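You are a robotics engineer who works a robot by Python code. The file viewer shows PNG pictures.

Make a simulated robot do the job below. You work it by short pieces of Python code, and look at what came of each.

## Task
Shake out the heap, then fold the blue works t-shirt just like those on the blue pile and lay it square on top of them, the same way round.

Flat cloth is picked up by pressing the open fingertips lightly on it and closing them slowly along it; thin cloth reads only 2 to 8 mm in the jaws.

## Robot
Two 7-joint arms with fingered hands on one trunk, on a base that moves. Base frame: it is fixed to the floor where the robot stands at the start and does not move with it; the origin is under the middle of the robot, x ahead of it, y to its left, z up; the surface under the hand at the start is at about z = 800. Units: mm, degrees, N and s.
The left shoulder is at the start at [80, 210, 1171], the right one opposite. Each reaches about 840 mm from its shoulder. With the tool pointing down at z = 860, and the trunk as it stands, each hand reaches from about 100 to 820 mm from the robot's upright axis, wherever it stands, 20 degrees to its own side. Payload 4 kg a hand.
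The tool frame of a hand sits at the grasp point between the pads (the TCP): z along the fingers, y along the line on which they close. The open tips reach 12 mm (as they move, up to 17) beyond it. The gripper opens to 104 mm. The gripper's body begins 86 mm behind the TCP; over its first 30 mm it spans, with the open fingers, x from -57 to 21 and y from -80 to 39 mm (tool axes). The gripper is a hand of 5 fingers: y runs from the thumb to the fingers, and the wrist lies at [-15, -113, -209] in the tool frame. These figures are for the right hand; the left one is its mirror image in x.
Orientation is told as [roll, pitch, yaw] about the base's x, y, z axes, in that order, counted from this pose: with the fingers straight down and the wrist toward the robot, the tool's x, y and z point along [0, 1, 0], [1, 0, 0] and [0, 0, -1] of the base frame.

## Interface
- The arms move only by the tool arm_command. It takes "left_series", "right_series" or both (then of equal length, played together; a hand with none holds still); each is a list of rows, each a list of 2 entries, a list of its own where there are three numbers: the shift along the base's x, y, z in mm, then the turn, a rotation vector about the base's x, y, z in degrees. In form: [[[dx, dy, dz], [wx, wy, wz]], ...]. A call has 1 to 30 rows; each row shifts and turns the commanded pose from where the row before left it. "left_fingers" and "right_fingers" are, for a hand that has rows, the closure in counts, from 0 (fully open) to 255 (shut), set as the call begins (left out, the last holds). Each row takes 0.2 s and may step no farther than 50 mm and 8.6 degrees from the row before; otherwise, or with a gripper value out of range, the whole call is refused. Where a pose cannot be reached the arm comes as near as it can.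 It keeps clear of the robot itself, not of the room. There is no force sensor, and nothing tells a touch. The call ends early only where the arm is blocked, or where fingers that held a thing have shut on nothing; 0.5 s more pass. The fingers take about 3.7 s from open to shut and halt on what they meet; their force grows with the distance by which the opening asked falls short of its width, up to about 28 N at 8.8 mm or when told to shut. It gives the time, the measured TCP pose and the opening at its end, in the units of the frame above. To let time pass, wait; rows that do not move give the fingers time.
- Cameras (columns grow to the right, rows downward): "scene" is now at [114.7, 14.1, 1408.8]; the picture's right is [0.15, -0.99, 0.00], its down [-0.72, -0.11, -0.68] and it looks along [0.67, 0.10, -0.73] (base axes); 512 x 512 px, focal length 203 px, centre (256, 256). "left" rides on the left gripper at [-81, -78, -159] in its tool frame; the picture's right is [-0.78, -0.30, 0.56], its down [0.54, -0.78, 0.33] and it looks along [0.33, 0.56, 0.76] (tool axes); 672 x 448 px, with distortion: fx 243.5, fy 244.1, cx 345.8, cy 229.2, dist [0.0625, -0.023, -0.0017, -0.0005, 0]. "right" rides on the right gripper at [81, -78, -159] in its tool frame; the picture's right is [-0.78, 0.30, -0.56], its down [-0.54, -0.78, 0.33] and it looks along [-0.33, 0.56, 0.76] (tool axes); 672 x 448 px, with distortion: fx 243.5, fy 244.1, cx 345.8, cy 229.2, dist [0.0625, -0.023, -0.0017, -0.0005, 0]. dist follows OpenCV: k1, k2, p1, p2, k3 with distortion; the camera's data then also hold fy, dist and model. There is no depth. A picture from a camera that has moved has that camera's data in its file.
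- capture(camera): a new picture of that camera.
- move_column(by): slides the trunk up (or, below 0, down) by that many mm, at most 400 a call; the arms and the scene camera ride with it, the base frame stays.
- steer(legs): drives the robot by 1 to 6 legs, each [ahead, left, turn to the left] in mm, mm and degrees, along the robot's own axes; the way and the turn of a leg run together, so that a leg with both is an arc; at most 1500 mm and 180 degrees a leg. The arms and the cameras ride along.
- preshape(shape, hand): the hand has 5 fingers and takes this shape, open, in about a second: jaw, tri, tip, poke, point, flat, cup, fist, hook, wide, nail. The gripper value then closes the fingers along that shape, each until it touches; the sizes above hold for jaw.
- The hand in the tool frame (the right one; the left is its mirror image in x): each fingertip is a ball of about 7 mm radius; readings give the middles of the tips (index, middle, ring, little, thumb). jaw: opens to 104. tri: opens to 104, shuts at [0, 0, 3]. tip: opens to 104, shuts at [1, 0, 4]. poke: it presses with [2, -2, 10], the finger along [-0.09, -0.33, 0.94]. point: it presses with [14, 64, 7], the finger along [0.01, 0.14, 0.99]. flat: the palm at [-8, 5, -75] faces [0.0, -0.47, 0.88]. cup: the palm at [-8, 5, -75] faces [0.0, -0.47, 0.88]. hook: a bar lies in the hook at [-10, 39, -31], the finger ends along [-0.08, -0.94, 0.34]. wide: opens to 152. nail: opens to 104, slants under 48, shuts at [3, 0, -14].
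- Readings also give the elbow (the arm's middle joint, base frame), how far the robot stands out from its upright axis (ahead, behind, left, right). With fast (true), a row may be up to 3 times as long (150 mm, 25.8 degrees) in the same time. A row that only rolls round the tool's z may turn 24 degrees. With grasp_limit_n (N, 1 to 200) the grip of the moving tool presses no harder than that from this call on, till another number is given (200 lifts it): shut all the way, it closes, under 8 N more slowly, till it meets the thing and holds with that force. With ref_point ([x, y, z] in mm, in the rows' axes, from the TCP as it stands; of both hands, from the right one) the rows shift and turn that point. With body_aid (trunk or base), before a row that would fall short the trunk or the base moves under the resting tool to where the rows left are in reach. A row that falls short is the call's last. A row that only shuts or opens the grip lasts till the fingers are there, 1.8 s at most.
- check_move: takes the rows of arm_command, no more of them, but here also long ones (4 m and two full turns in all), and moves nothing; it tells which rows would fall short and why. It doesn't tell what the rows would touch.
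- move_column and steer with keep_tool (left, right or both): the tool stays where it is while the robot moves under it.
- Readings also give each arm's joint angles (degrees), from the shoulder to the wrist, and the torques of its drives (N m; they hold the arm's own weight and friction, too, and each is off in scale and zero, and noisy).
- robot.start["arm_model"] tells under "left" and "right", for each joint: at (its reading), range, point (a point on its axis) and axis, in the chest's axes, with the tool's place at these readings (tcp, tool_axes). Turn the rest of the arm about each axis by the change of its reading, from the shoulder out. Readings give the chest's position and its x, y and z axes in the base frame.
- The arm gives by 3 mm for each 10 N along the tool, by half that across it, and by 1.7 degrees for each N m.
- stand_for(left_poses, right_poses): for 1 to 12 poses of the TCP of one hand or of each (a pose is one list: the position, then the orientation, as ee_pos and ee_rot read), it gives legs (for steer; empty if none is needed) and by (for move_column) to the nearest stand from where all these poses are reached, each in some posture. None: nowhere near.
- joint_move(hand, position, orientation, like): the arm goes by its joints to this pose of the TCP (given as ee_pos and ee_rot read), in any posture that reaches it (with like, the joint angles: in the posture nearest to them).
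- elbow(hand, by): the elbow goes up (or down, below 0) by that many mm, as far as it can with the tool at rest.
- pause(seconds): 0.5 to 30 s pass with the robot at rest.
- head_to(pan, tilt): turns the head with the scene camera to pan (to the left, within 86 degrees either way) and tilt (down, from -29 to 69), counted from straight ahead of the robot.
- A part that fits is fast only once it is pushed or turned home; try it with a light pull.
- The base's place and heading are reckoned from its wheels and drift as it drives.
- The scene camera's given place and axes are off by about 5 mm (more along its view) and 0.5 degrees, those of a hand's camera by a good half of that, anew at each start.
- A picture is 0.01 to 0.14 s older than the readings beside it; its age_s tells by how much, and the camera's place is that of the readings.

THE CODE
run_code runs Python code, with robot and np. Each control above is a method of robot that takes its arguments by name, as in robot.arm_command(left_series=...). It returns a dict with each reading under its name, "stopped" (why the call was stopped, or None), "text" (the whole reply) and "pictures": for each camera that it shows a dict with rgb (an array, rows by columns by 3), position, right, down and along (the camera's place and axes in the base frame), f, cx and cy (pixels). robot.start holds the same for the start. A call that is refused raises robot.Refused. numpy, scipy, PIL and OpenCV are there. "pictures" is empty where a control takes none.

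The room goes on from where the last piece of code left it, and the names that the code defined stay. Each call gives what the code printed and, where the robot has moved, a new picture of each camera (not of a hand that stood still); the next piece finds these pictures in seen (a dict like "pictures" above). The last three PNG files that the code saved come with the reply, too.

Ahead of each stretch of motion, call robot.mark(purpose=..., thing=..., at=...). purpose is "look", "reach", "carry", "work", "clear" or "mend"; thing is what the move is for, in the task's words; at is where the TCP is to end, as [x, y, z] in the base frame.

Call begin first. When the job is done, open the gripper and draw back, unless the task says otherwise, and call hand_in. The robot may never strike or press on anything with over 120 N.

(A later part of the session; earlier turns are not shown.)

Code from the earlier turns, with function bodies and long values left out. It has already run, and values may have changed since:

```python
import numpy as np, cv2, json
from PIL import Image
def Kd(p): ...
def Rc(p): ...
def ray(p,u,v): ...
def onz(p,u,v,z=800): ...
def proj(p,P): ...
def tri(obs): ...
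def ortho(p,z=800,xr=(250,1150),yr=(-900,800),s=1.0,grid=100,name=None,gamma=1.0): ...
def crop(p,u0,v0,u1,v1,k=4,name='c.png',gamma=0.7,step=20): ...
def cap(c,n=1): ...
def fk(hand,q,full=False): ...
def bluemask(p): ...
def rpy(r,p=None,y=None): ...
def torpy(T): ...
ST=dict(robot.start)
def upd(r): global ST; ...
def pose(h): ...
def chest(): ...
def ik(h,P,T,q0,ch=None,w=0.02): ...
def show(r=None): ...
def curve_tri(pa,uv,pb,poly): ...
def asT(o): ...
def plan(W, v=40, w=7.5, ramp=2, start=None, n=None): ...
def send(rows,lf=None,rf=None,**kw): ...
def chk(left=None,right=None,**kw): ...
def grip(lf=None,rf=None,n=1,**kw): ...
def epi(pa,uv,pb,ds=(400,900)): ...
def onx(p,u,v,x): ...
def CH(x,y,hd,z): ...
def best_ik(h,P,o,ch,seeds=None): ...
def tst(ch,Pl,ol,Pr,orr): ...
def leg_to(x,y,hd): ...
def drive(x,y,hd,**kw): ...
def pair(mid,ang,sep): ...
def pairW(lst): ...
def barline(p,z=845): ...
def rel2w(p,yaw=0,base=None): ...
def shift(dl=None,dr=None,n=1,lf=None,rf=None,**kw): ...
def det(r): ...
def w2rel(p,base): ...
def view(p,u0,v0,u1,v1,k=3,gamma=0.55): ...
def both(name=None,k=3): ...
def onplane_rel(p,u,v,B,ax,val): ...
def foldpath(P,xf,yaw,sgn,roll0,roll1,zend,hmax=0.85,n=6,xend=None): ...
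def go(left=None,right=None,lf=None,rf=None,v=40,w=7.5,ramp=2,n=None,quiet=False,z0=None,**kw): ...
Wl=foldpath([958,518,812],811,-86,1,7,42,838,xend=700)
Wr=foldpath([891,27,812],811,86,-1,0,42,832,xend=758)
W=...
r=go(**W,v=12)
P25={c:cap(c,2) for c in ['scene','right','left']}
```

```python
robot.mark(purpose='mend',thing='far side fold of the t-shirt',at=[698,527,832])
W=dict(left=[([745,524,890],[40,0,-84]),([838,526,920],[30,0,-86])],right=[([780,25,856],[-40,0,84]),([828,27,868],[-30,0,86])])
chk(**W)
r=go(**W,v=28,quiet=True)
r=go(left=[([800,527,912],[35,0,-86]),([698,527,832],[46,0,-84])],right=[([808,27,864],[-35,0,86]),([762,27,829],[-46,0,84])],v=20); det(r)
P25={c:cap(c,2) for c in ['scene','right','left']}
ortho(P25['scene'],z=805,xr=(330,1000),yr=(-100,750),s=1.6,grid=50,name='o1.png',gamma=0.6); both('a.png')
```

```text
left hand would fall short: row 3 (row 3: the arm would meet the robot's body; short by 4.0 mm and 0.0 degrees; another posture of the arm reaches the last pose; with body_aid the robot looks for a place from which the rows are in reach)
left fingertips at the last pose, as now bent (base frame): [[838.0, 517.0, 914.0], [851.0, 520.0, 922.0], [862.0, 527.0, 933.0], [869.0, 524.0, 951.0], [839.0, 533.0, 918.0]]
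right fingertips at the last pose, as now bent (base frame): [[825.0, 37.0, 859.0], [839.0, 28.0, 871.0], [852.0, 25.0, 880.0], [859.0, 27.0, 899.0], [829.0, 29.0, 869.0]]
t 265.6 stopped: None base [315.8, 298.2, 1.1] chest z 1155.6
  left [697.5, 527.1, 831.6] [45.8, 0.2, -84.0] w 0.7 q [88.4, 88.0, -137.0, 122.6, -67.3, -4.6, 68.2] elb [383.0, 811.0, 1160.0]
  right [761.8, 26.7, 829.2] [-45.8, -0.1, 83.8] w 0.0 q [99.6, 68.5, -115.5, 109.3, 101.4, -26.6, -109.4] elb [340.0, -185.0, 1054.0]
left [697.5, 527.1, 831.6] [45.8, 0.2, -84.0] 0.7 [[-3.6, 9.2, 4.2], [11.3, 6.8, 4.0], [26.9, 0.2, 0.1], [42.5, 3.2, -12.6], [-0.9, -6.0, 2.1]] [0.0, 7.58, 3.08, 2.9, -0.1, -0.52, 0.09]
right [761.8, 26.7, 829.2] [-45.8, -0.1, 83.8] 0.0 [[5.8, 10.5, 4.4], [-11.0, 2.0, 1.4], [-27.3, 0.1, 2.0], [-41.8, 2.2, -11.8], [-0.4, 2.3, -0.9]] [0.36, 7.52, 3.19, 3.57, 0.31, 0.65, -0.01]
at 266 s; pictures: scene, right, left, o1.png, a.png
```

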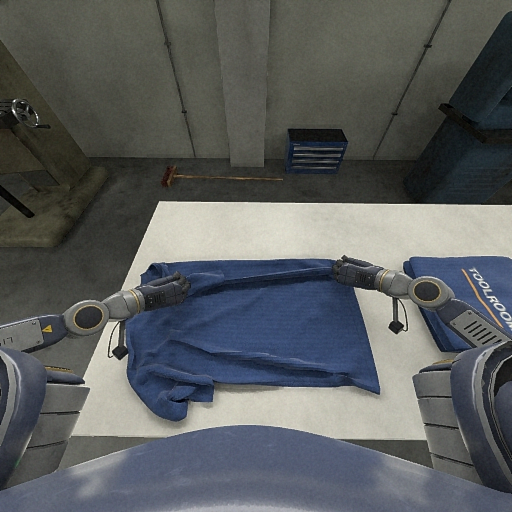

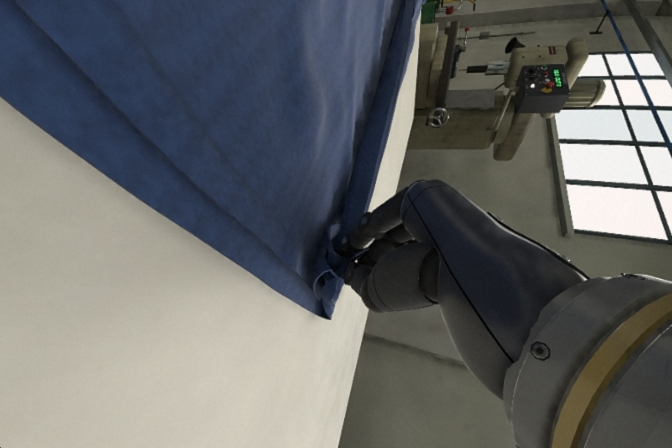

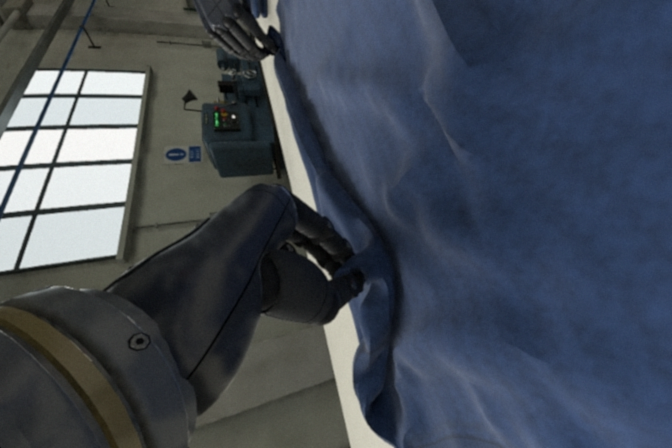

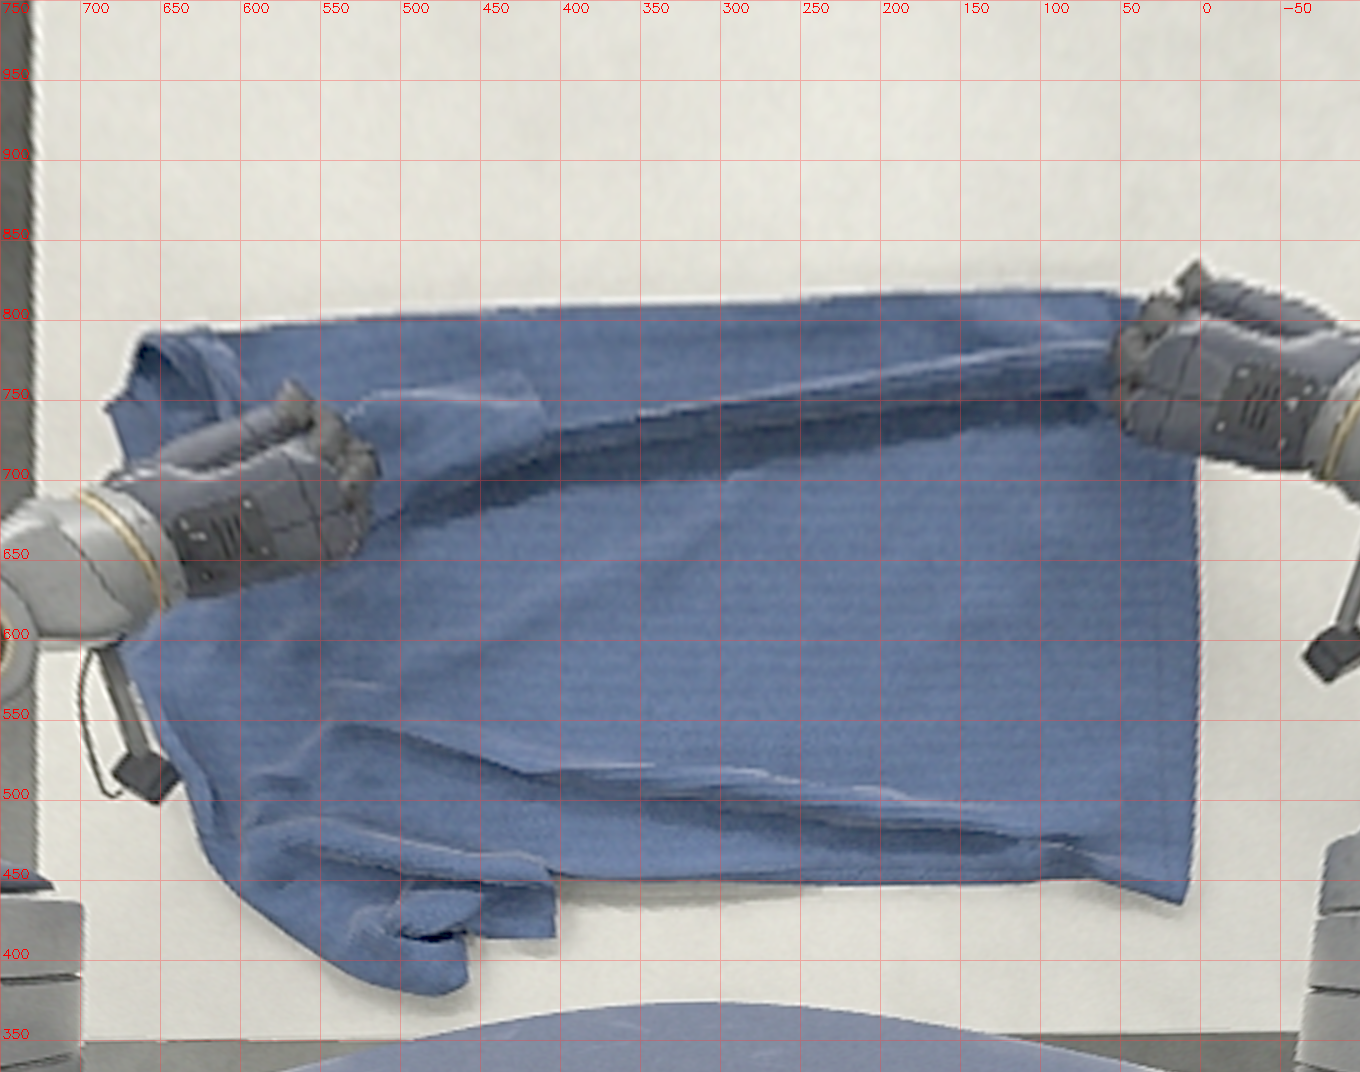

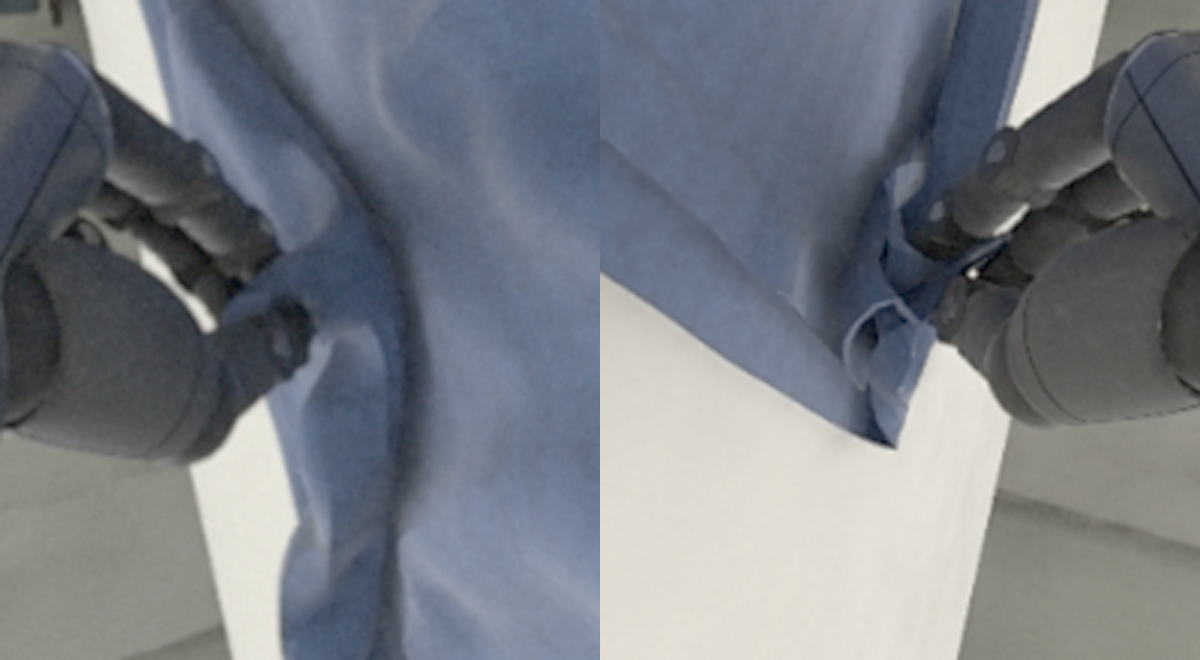

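```python
S=cap('scene',3)
ortho(S,803,(330,1000),(-650,780),0.9,100,'o.png',0.7)
both('b.png')
im=np.hstack([cap('left')['rgb'],cap('right')['rgb']]); Image.fromarray(im).save('h.png')
show(); det(ST)
```

```text
t 265.6 stopped: None base [315.8, 298.2, 1.1] chest z 1155.6
  left [697.5, 527.1, 831.6] [45.8, 0.2, -84.0] w 0.7 q [88.4, 88.0, -137.0, 122.6, -67.3, -4.6, 68.2] elb [383.0, 811.0, 1160.0]
  right [761.8, 26.7, 829.2] [-45.8, -0.1, 83.8] w 0.0 q [99.6, 68.5, -115.5, 109.3, 101.4, -26.6, -109.4] elb [340.0, -185.0, 1054.0]
left [697.5, 527.1, 831.6] [45.8, 0.2, -84.0] 0.7 [[-3.6, 9.2, 4.2], [11.3, 6.8, 4.0], [26.9, 0.2, 0.1], [42.5, 3.2, -12.6], [-0.9, -6.0, 2.1]] [0.0, 7.58, 3.08, 2.9, -0.1, -0.52, 0.09]
right [761.8, 26.7, 829.2] [-45.8, -0.1, 83.8] 0.0 [[5.8, 10.5, 4.4], [-11.0, 2.0, 1.4], [-27.3, 0.1, 2.0], [-41.8, 2.2, -11.8], [-0.4, 2.3, -0.9]] [0.36, 7.52, 3.19, 3.57, 0.31, 0.65, -0.01]
at 266 s; pictures: o.png, b.png, h.png
```

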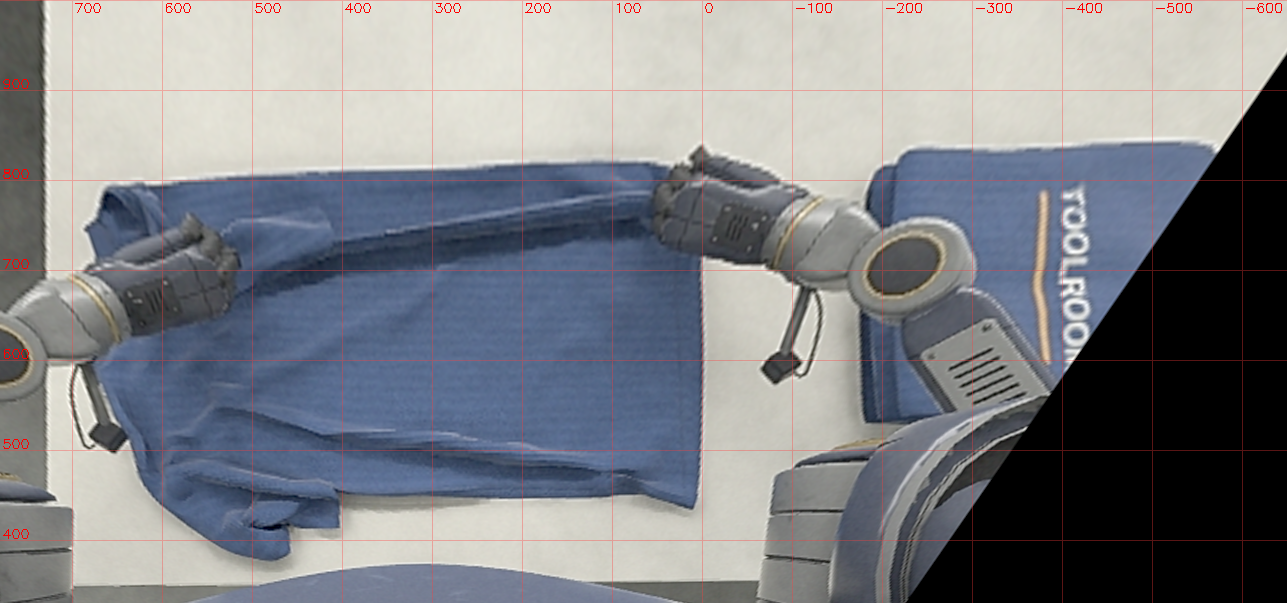

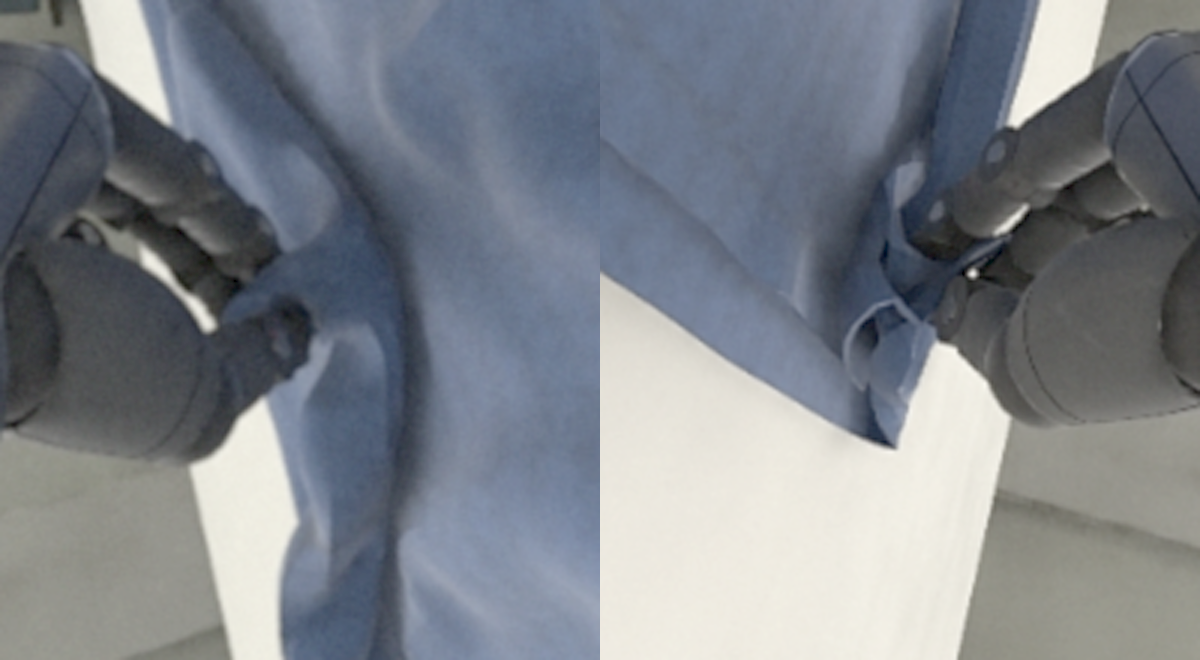

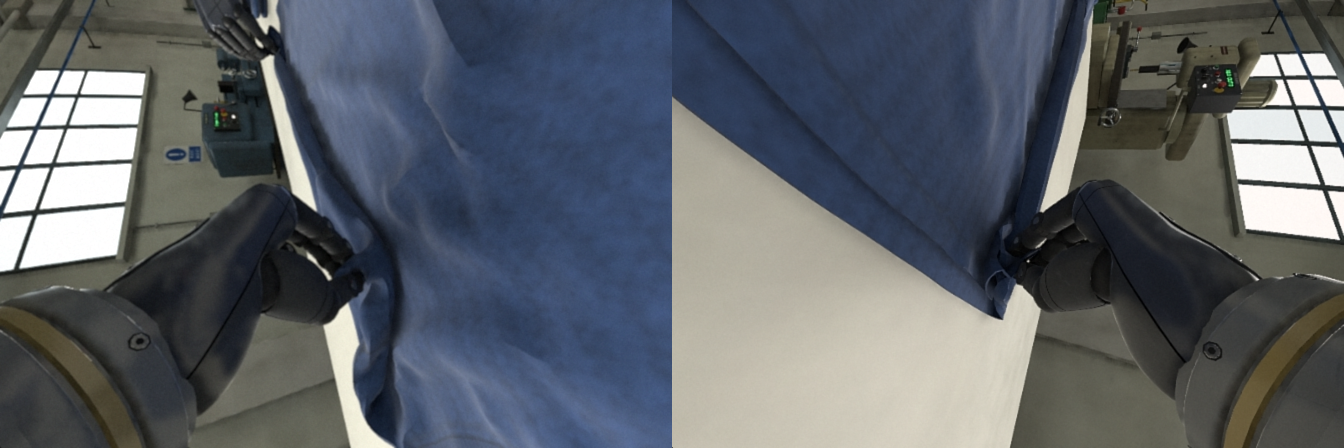

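```python
robot.mark(purpose="clear",thing="far side of the blue t-shirt",at=[730,277,830])
grip(150,150,n=1)
show()
S=cap('scene',3)
ortho(S,803,(330,1000),(-250,780),1.2,100,'o.png',0.7)
both('b.png')
```

```text
t 266.9 stopped: None base [315.8, 298.2, 1.1] chest z 1155.6
  left [697.3, 527.1, 831.8] [45.7, 0.2, -84.0] w 43.2 q [88.4, 88.1, -137.0, 122.6, -67.2, -4.5, 68.3] elb [383.0, 811.0, 1160.0]
  right [761.3, 26.6, 829.3] [-45.7, -0.1, 83.8] w 42.8 q [99.6, 68.5, -115.5, 109.4, 101.4, -26.6, -109.4] elb [340.0, -186.0, 1054.0]
at 267 s; pictures: scene, right, left, o.png, b.png
```

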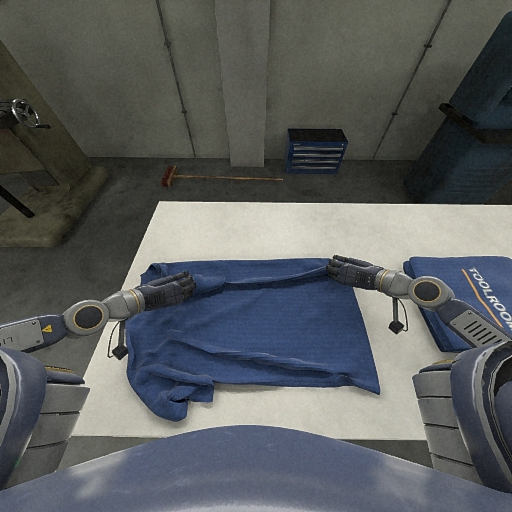

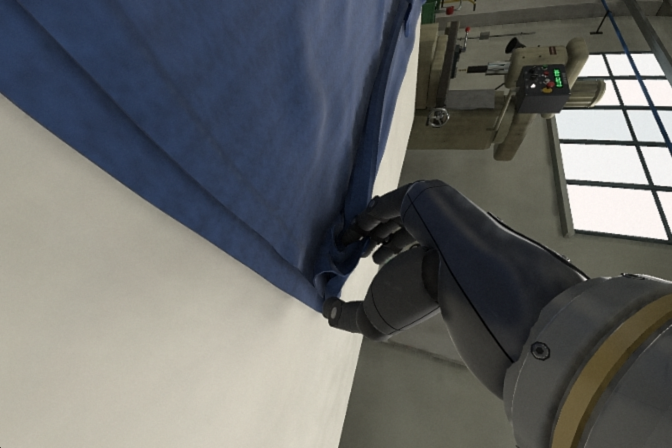

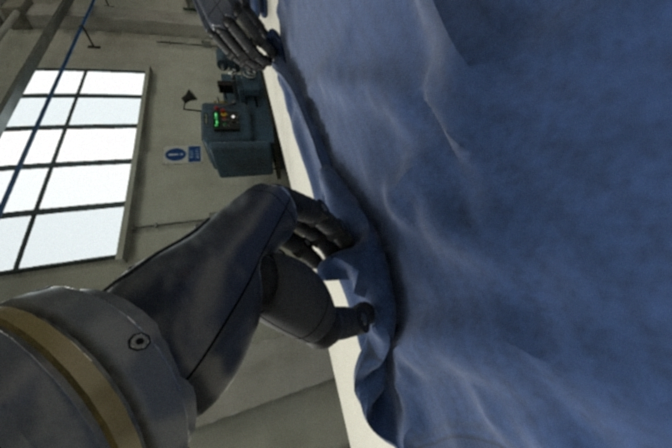

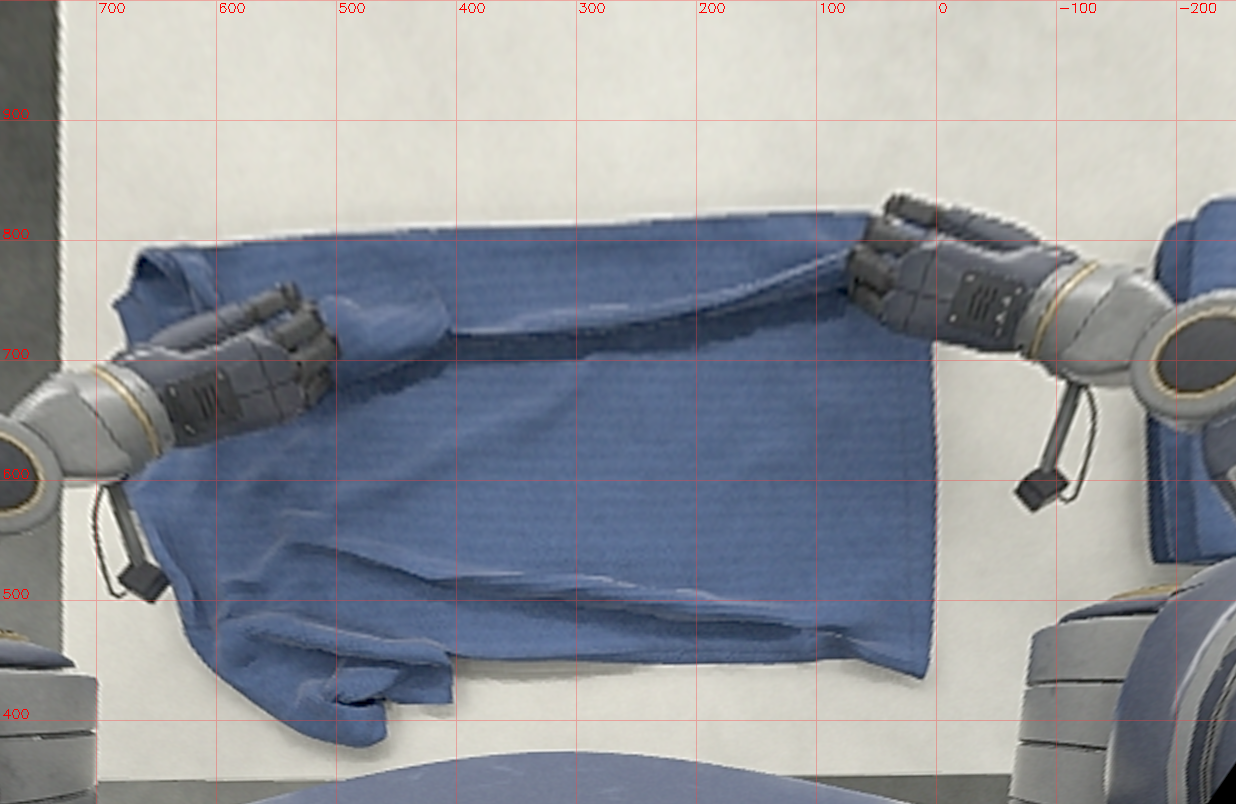

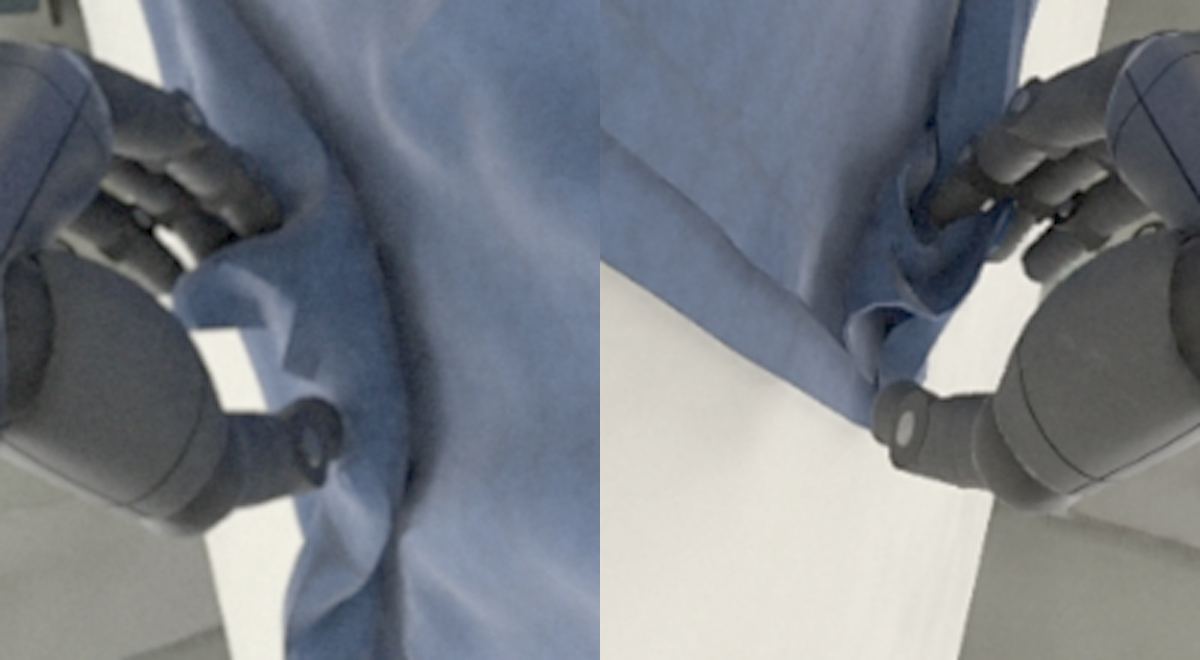

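```python
robot.mark(purpose="clear",thing="far side of the blue t-shirt",at=[690,277,830])
go(left=[([662,527,830],[40,0,-84])],right=[([726,27,828],[-40,0,84])],lf=90,rf=90,v=10)
S=cap('scene',3)
ortho(S,803,(330,1000),(-250,780),1.2,100,'o.png',0.7)
both('b.png')
```

```text
t 268.6 stopped: None base [315.8, 298.2, 1.1] chest z 1155.6
  left [662.6, 527.5, 830.4] [40.2, -0.1, -84.0] w 66.0 q [92.4, 90.8, -138.2, 126.1, -66.0, -0.4, 69.0] elb [362.0, 809.0, 1175.0]
  right [726.6, 27.0, 827.5] [-40.2, 0.2, 84.3] w 66.3 q [102.4, 72.9, -117.5, 113.2, 102.4, -29.2, -105.8] elb [325.0, -189.0, 1075.9]
at 269 s; pictures: scene, right, left, o.png, b.png
```

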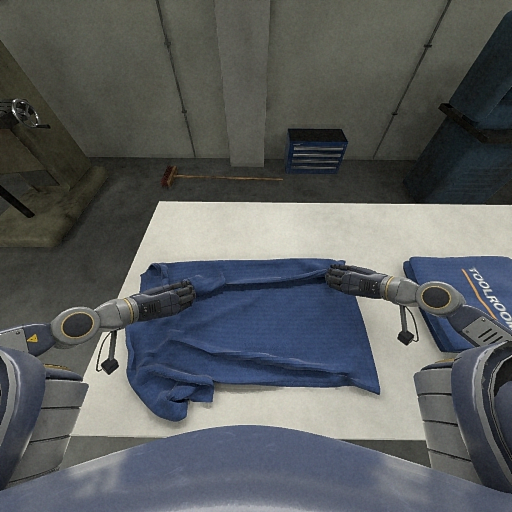

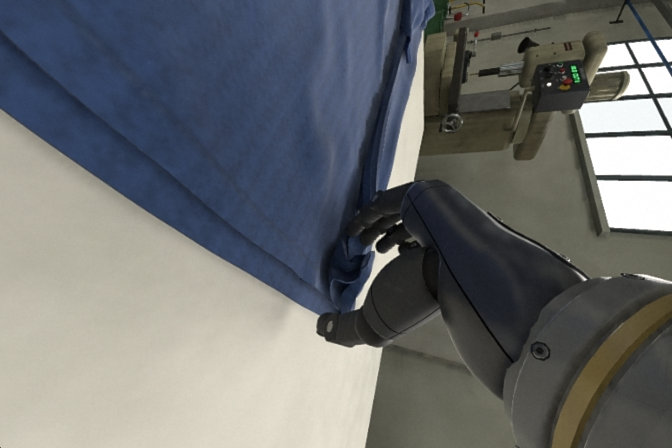

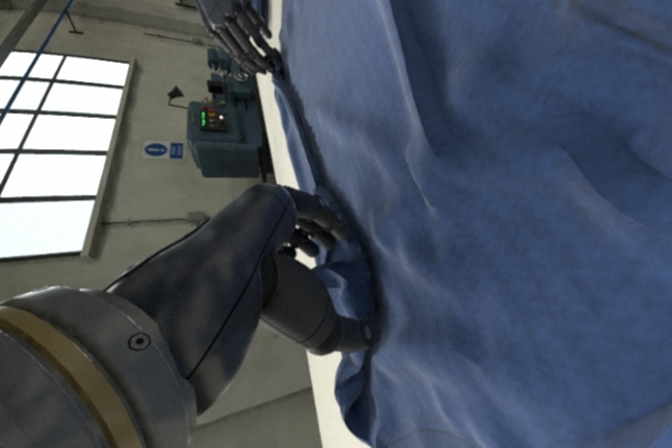

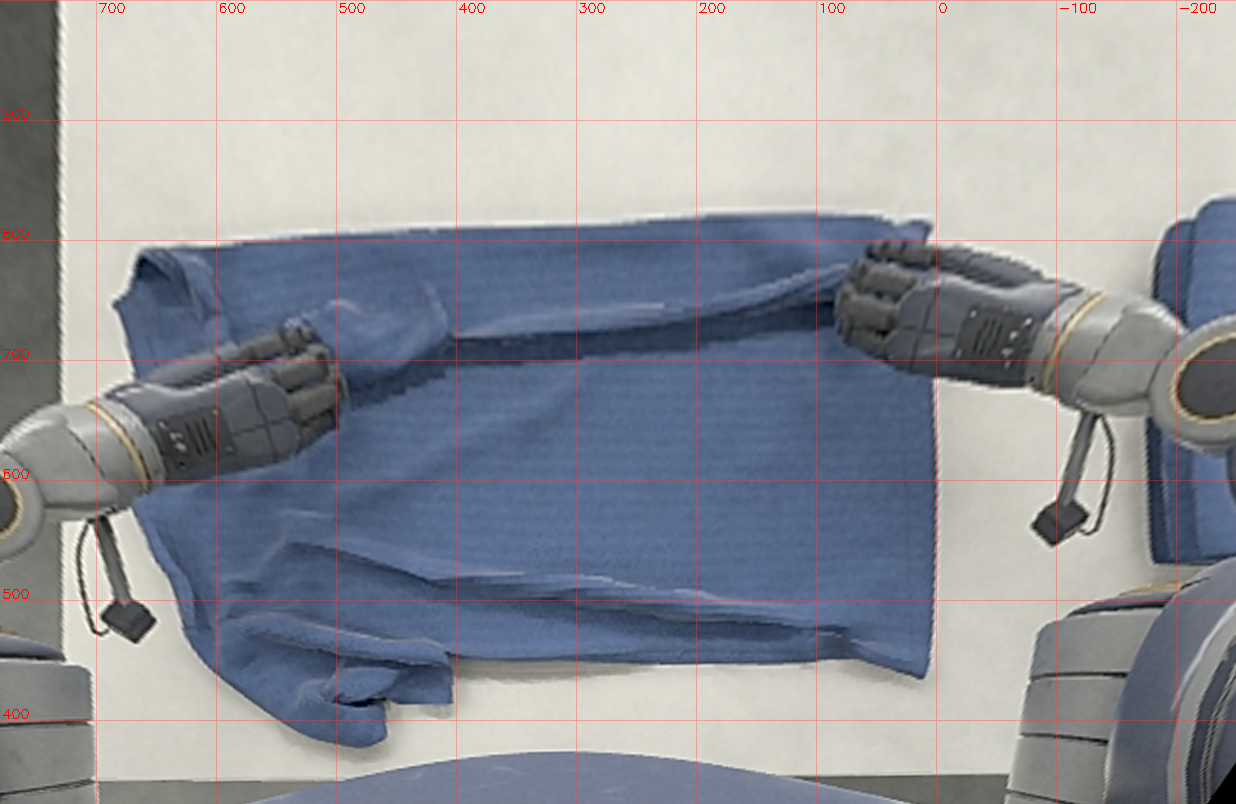

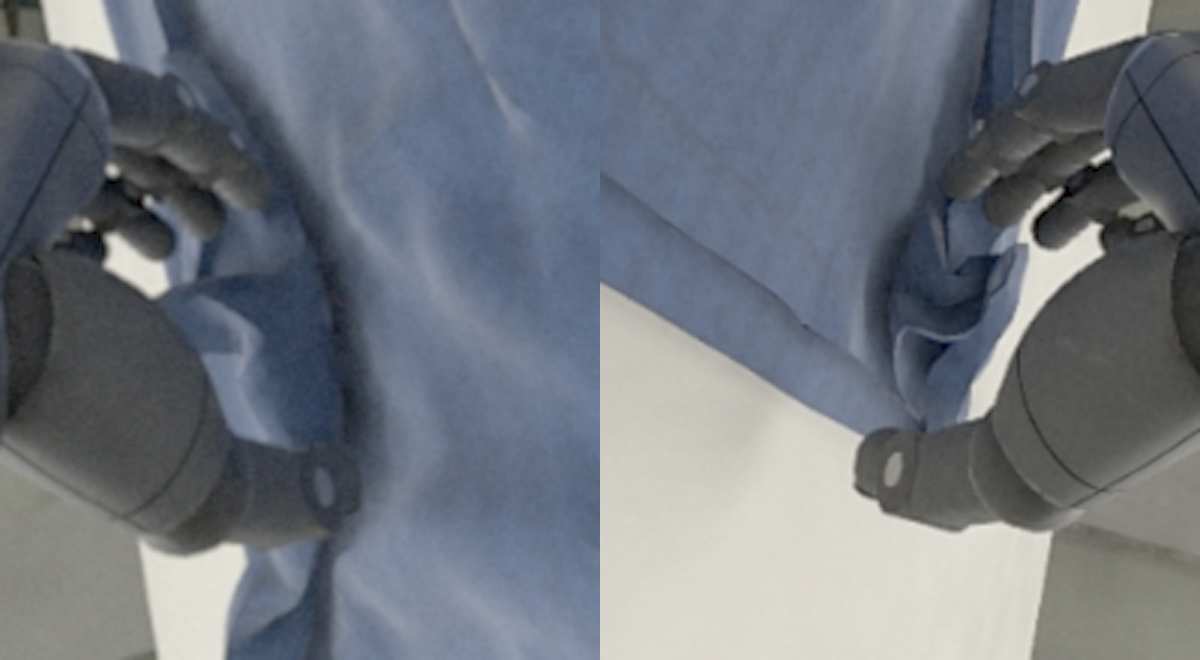

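```python
robot.mark(purpose="clear",thing="far side of the blue t-shirt",at=[650,280,930])
go(left=[([640,560,925],[15,0,-80])],right=[([690,0,925],[-15,0,80])],v=30)
S=cap('scene',3)
ortho(S,803,(330,1000),(-250,780),1.2,100,'o.png',0.7)
L=cap('left',3); R=cap('right',3)
a=ortho(L,808,(580,860),(330,730),2,50,None,0.7); b=ortho(R,808,(580,860),(-60,240),2,50,None,0.7)
Image.fromarray(np.hstack([a,b])).save('b.png')
```

```text
t 271.2 stopped: None base [315.8, 298.2, 1.1] chest z 1155.5
  left [639.8, 559.9, 924.3] [14.8, 0.0, -80.0] w 66.0 q [98.2, 103.3, -104.0, 124.5, -52.1, 43.6, 98.6] elb [328.0, 795.0, 1229.0]
  right [690.7, 0.2, 924.3] [-15.2, -0.1, 79.7] w 66.3 q [96.6, 94.8, -99.0, 112.0, 124.6, -54.3, -82.6] elb [351.0, -204.0, 1184.0]
at 271 s; pictures: scene, right, left, o.png, b.png
```

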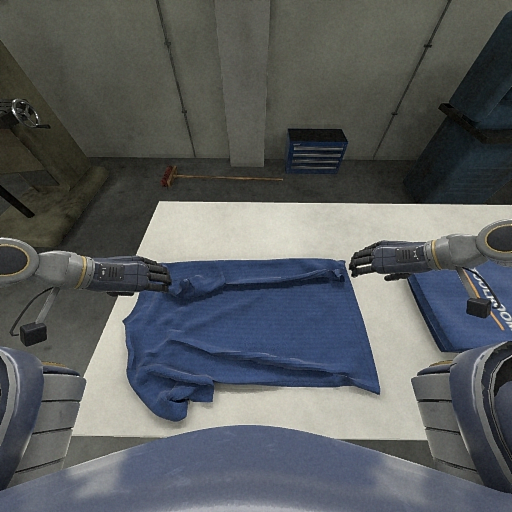

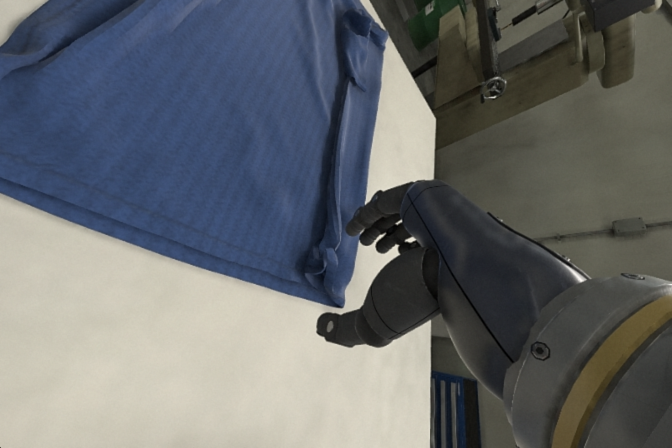

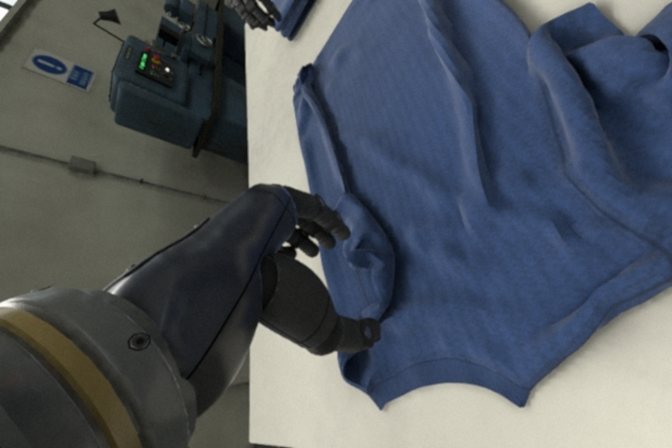

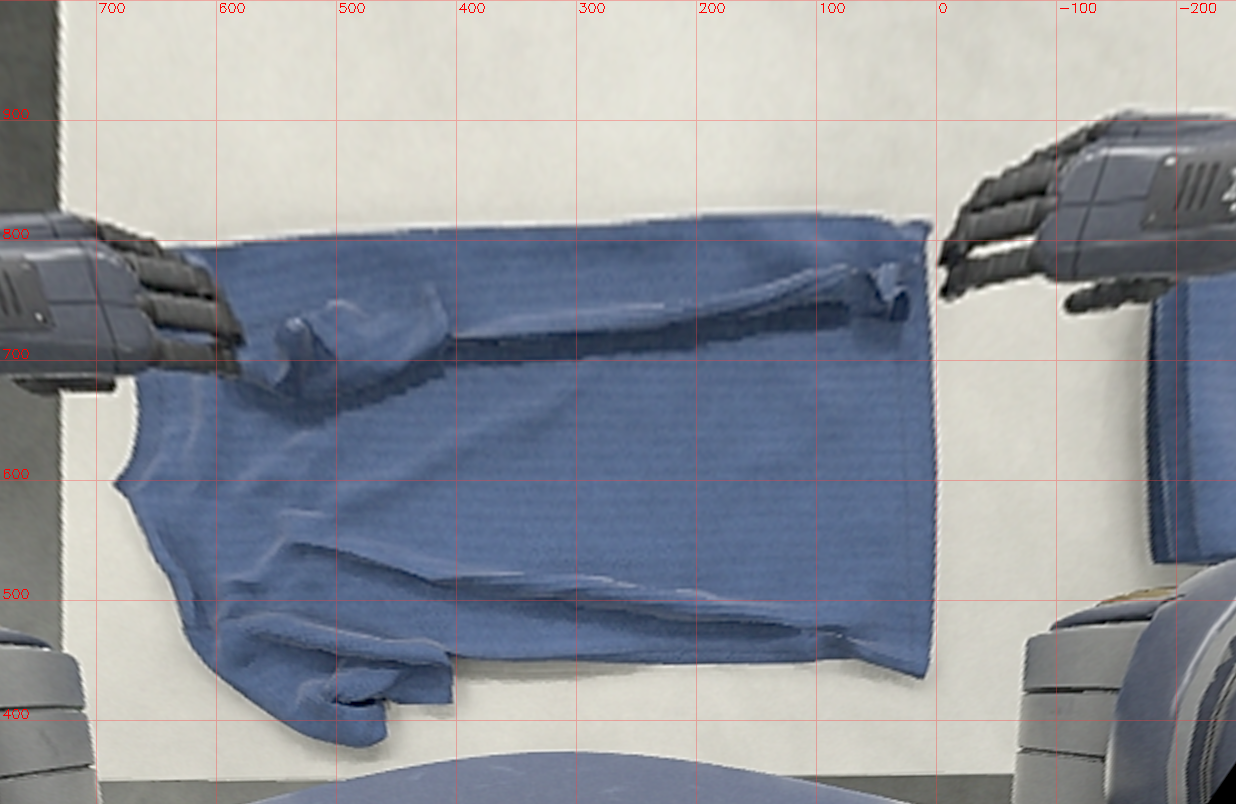

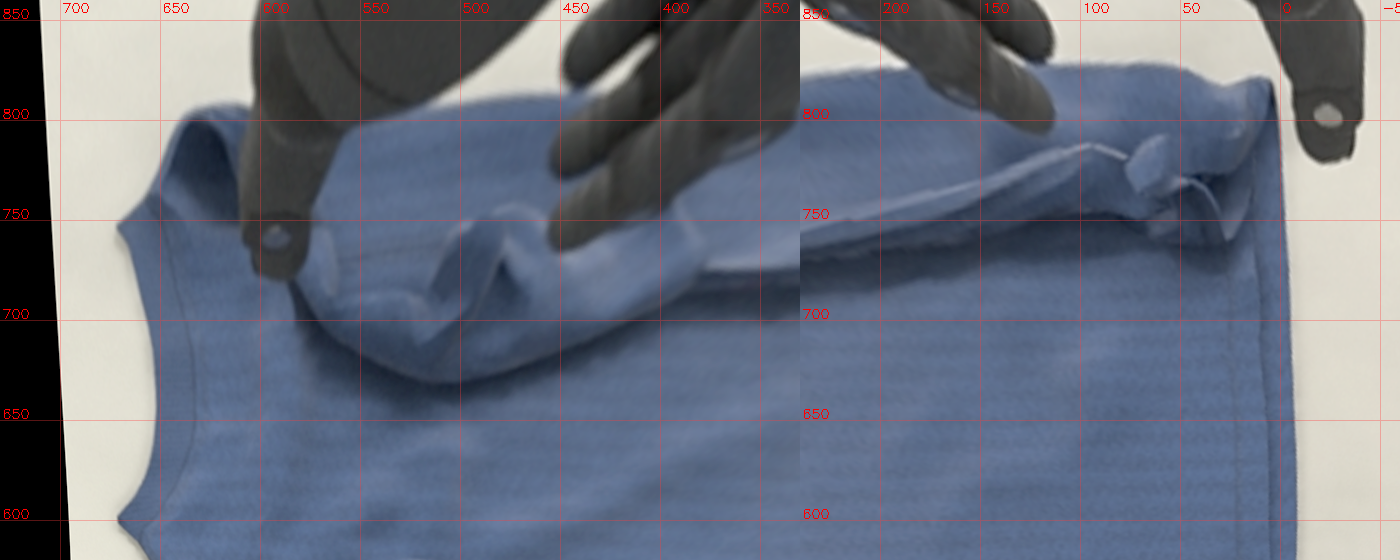

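```python
L=cap('left',6); R=cap('right',6)
crop(L,280,150,460,420,4,'a.png',0.6)
crop(R,270,0,410,320,4,'b.png',0.6)
crop(S,120,240,390,430,5,'c.png',0.6)
```

```text
at 271 s; pictures: a.png, b.png, c.png
```

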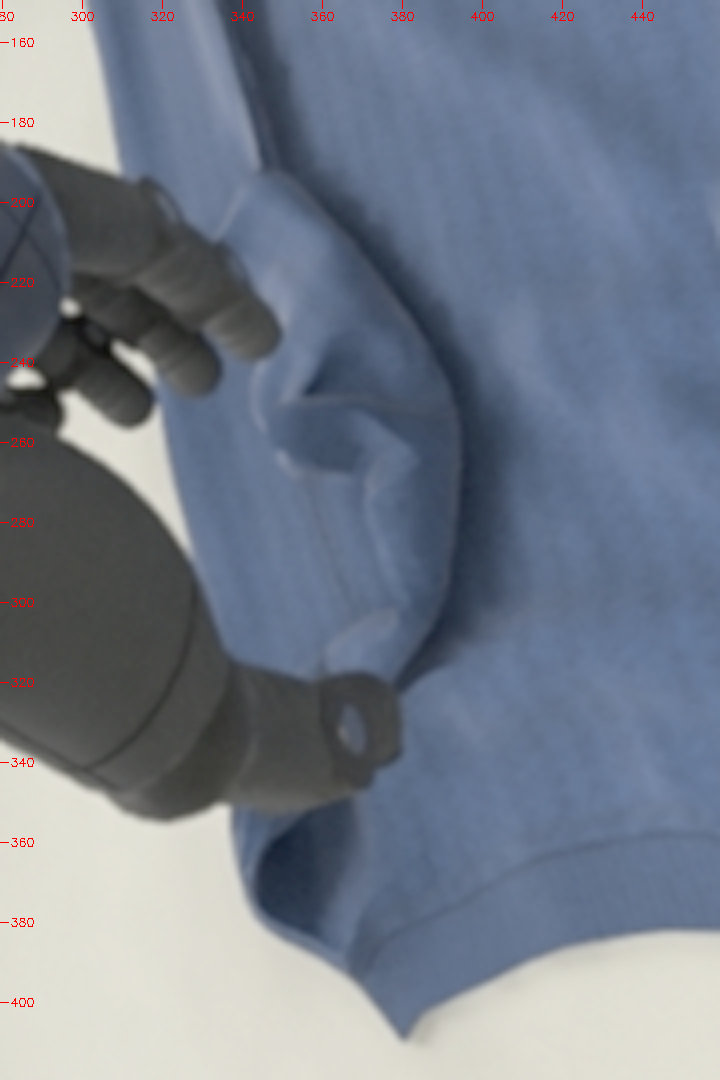

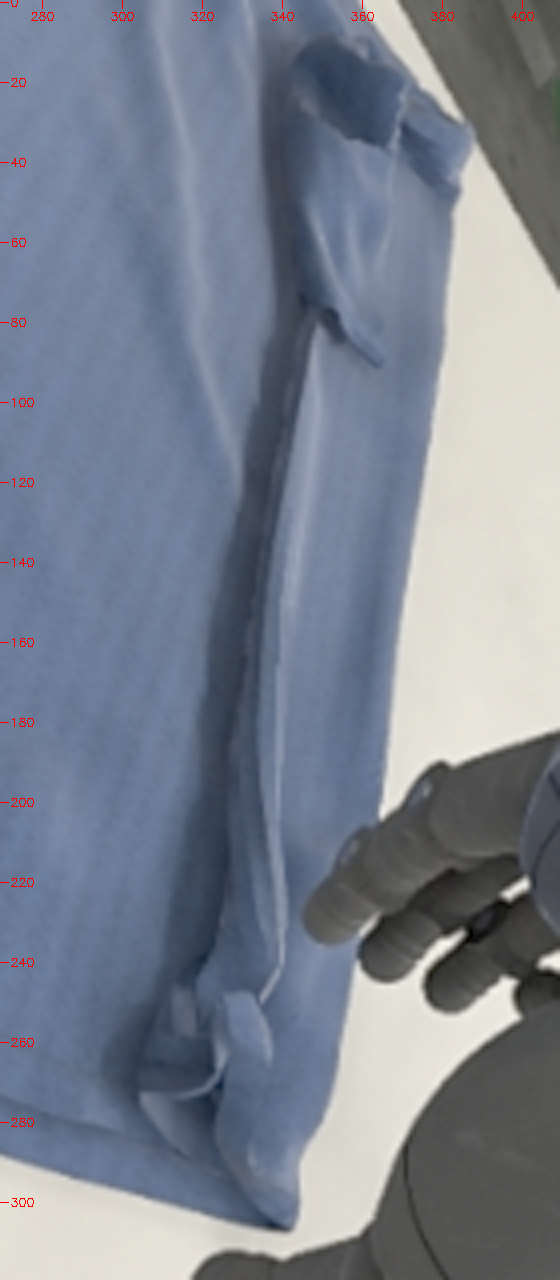

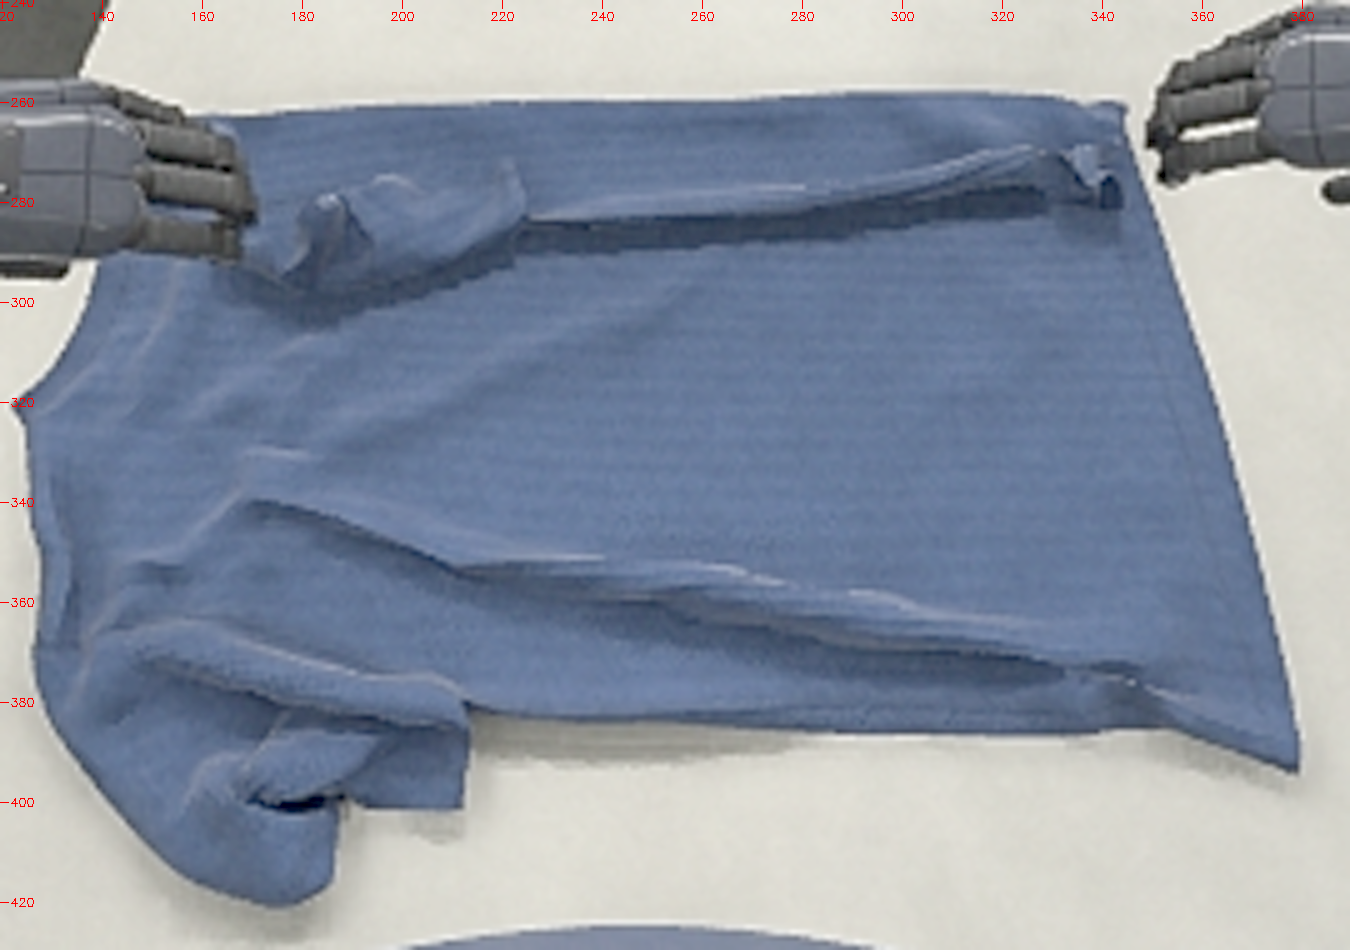

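```python
Wl=[([745,480,880],[8,0,-84]),([768,468,819],[5,0,-84]),([690,468,818.5],[5,0,-84]),([610,462,818.5],[5,0,-84])]
Wr=[([780,50,880],[-8,0,80]),([803,62,820],[-5,0,80]),([755,42,818.5],[-5,0,80]),([700,22,818],[-5,0,80])]
chk(left=Wl,right=Wr)
```

```text
every row is in reach
left fingertips at the last pose, as now bent (base frame): [[608.0, 421.0, 814.0], [625.0, 422.0, 815.0], [642.0, 424.0, 821.0], [656.0, 423.0, 835.0], [606.0, 502.0, 815.0]]
right fingertips at the last pose, as now bent (base frame): [[701.0, 63.0, 814.0], [718.0, 60.0, 816.0], [733.0, 58.0, 821.0], [747.0, 57.0, 835.0], [693.0, -19.0, 816.0]]
at 271 s; pictures: scene
```

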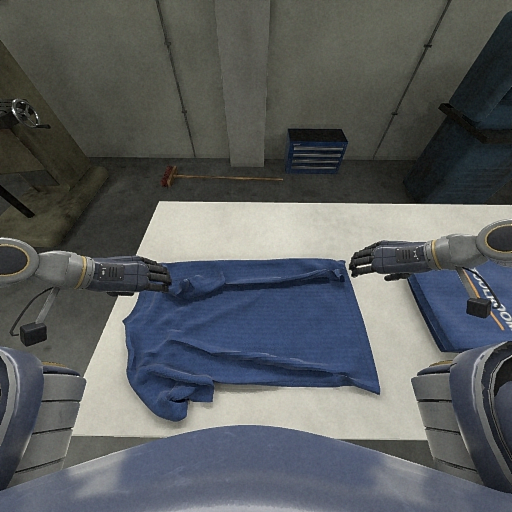

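```python
robot.mark(purpose="work",thing="curled edge of the far flap of the blue t-shirt",at=[720,255,819])
Wl=[([755,478,872],[8,0,-84]),([762,468,820],[5,0,-84]),([715,468,818.5],[5,0,-84])]
Wr=[([785,52,872],[-8,0,80]),([792,58,821],[-5,0,80]),([762,48,819],[-5,0,80])]
go(left=Wl,right=Wr,lf=100,rf=160,v=25)
S=cap('scene',3)
ortho(S,803,(330,1000),(-250,780),1.2,100,'o.png',0.7)
both('b.png')
```

```text
t 274.4 stopped: None base [315.8, 298.2, 1.1] chest z 1156.0
  left [715.1, 468.0, 819.2] [5.2, 0.0, -83.8] w 63.2 q [60.1, 90.9, -119.2, 104.4, -61.6, 33.7, 114.3] elb [523.0, 782.0, 1171.0]
  right [761.5, 48.0, 819.0] [-4.8, 0.0, 80.2] w 39.4 q [70.3, 84.3, -110.8, 91.1, 120.9, -49.7, -77.7] elb [488.0, -196.0, 1133.0]
at 274 s; pictures: scene, right, left, o.png, b.png
```

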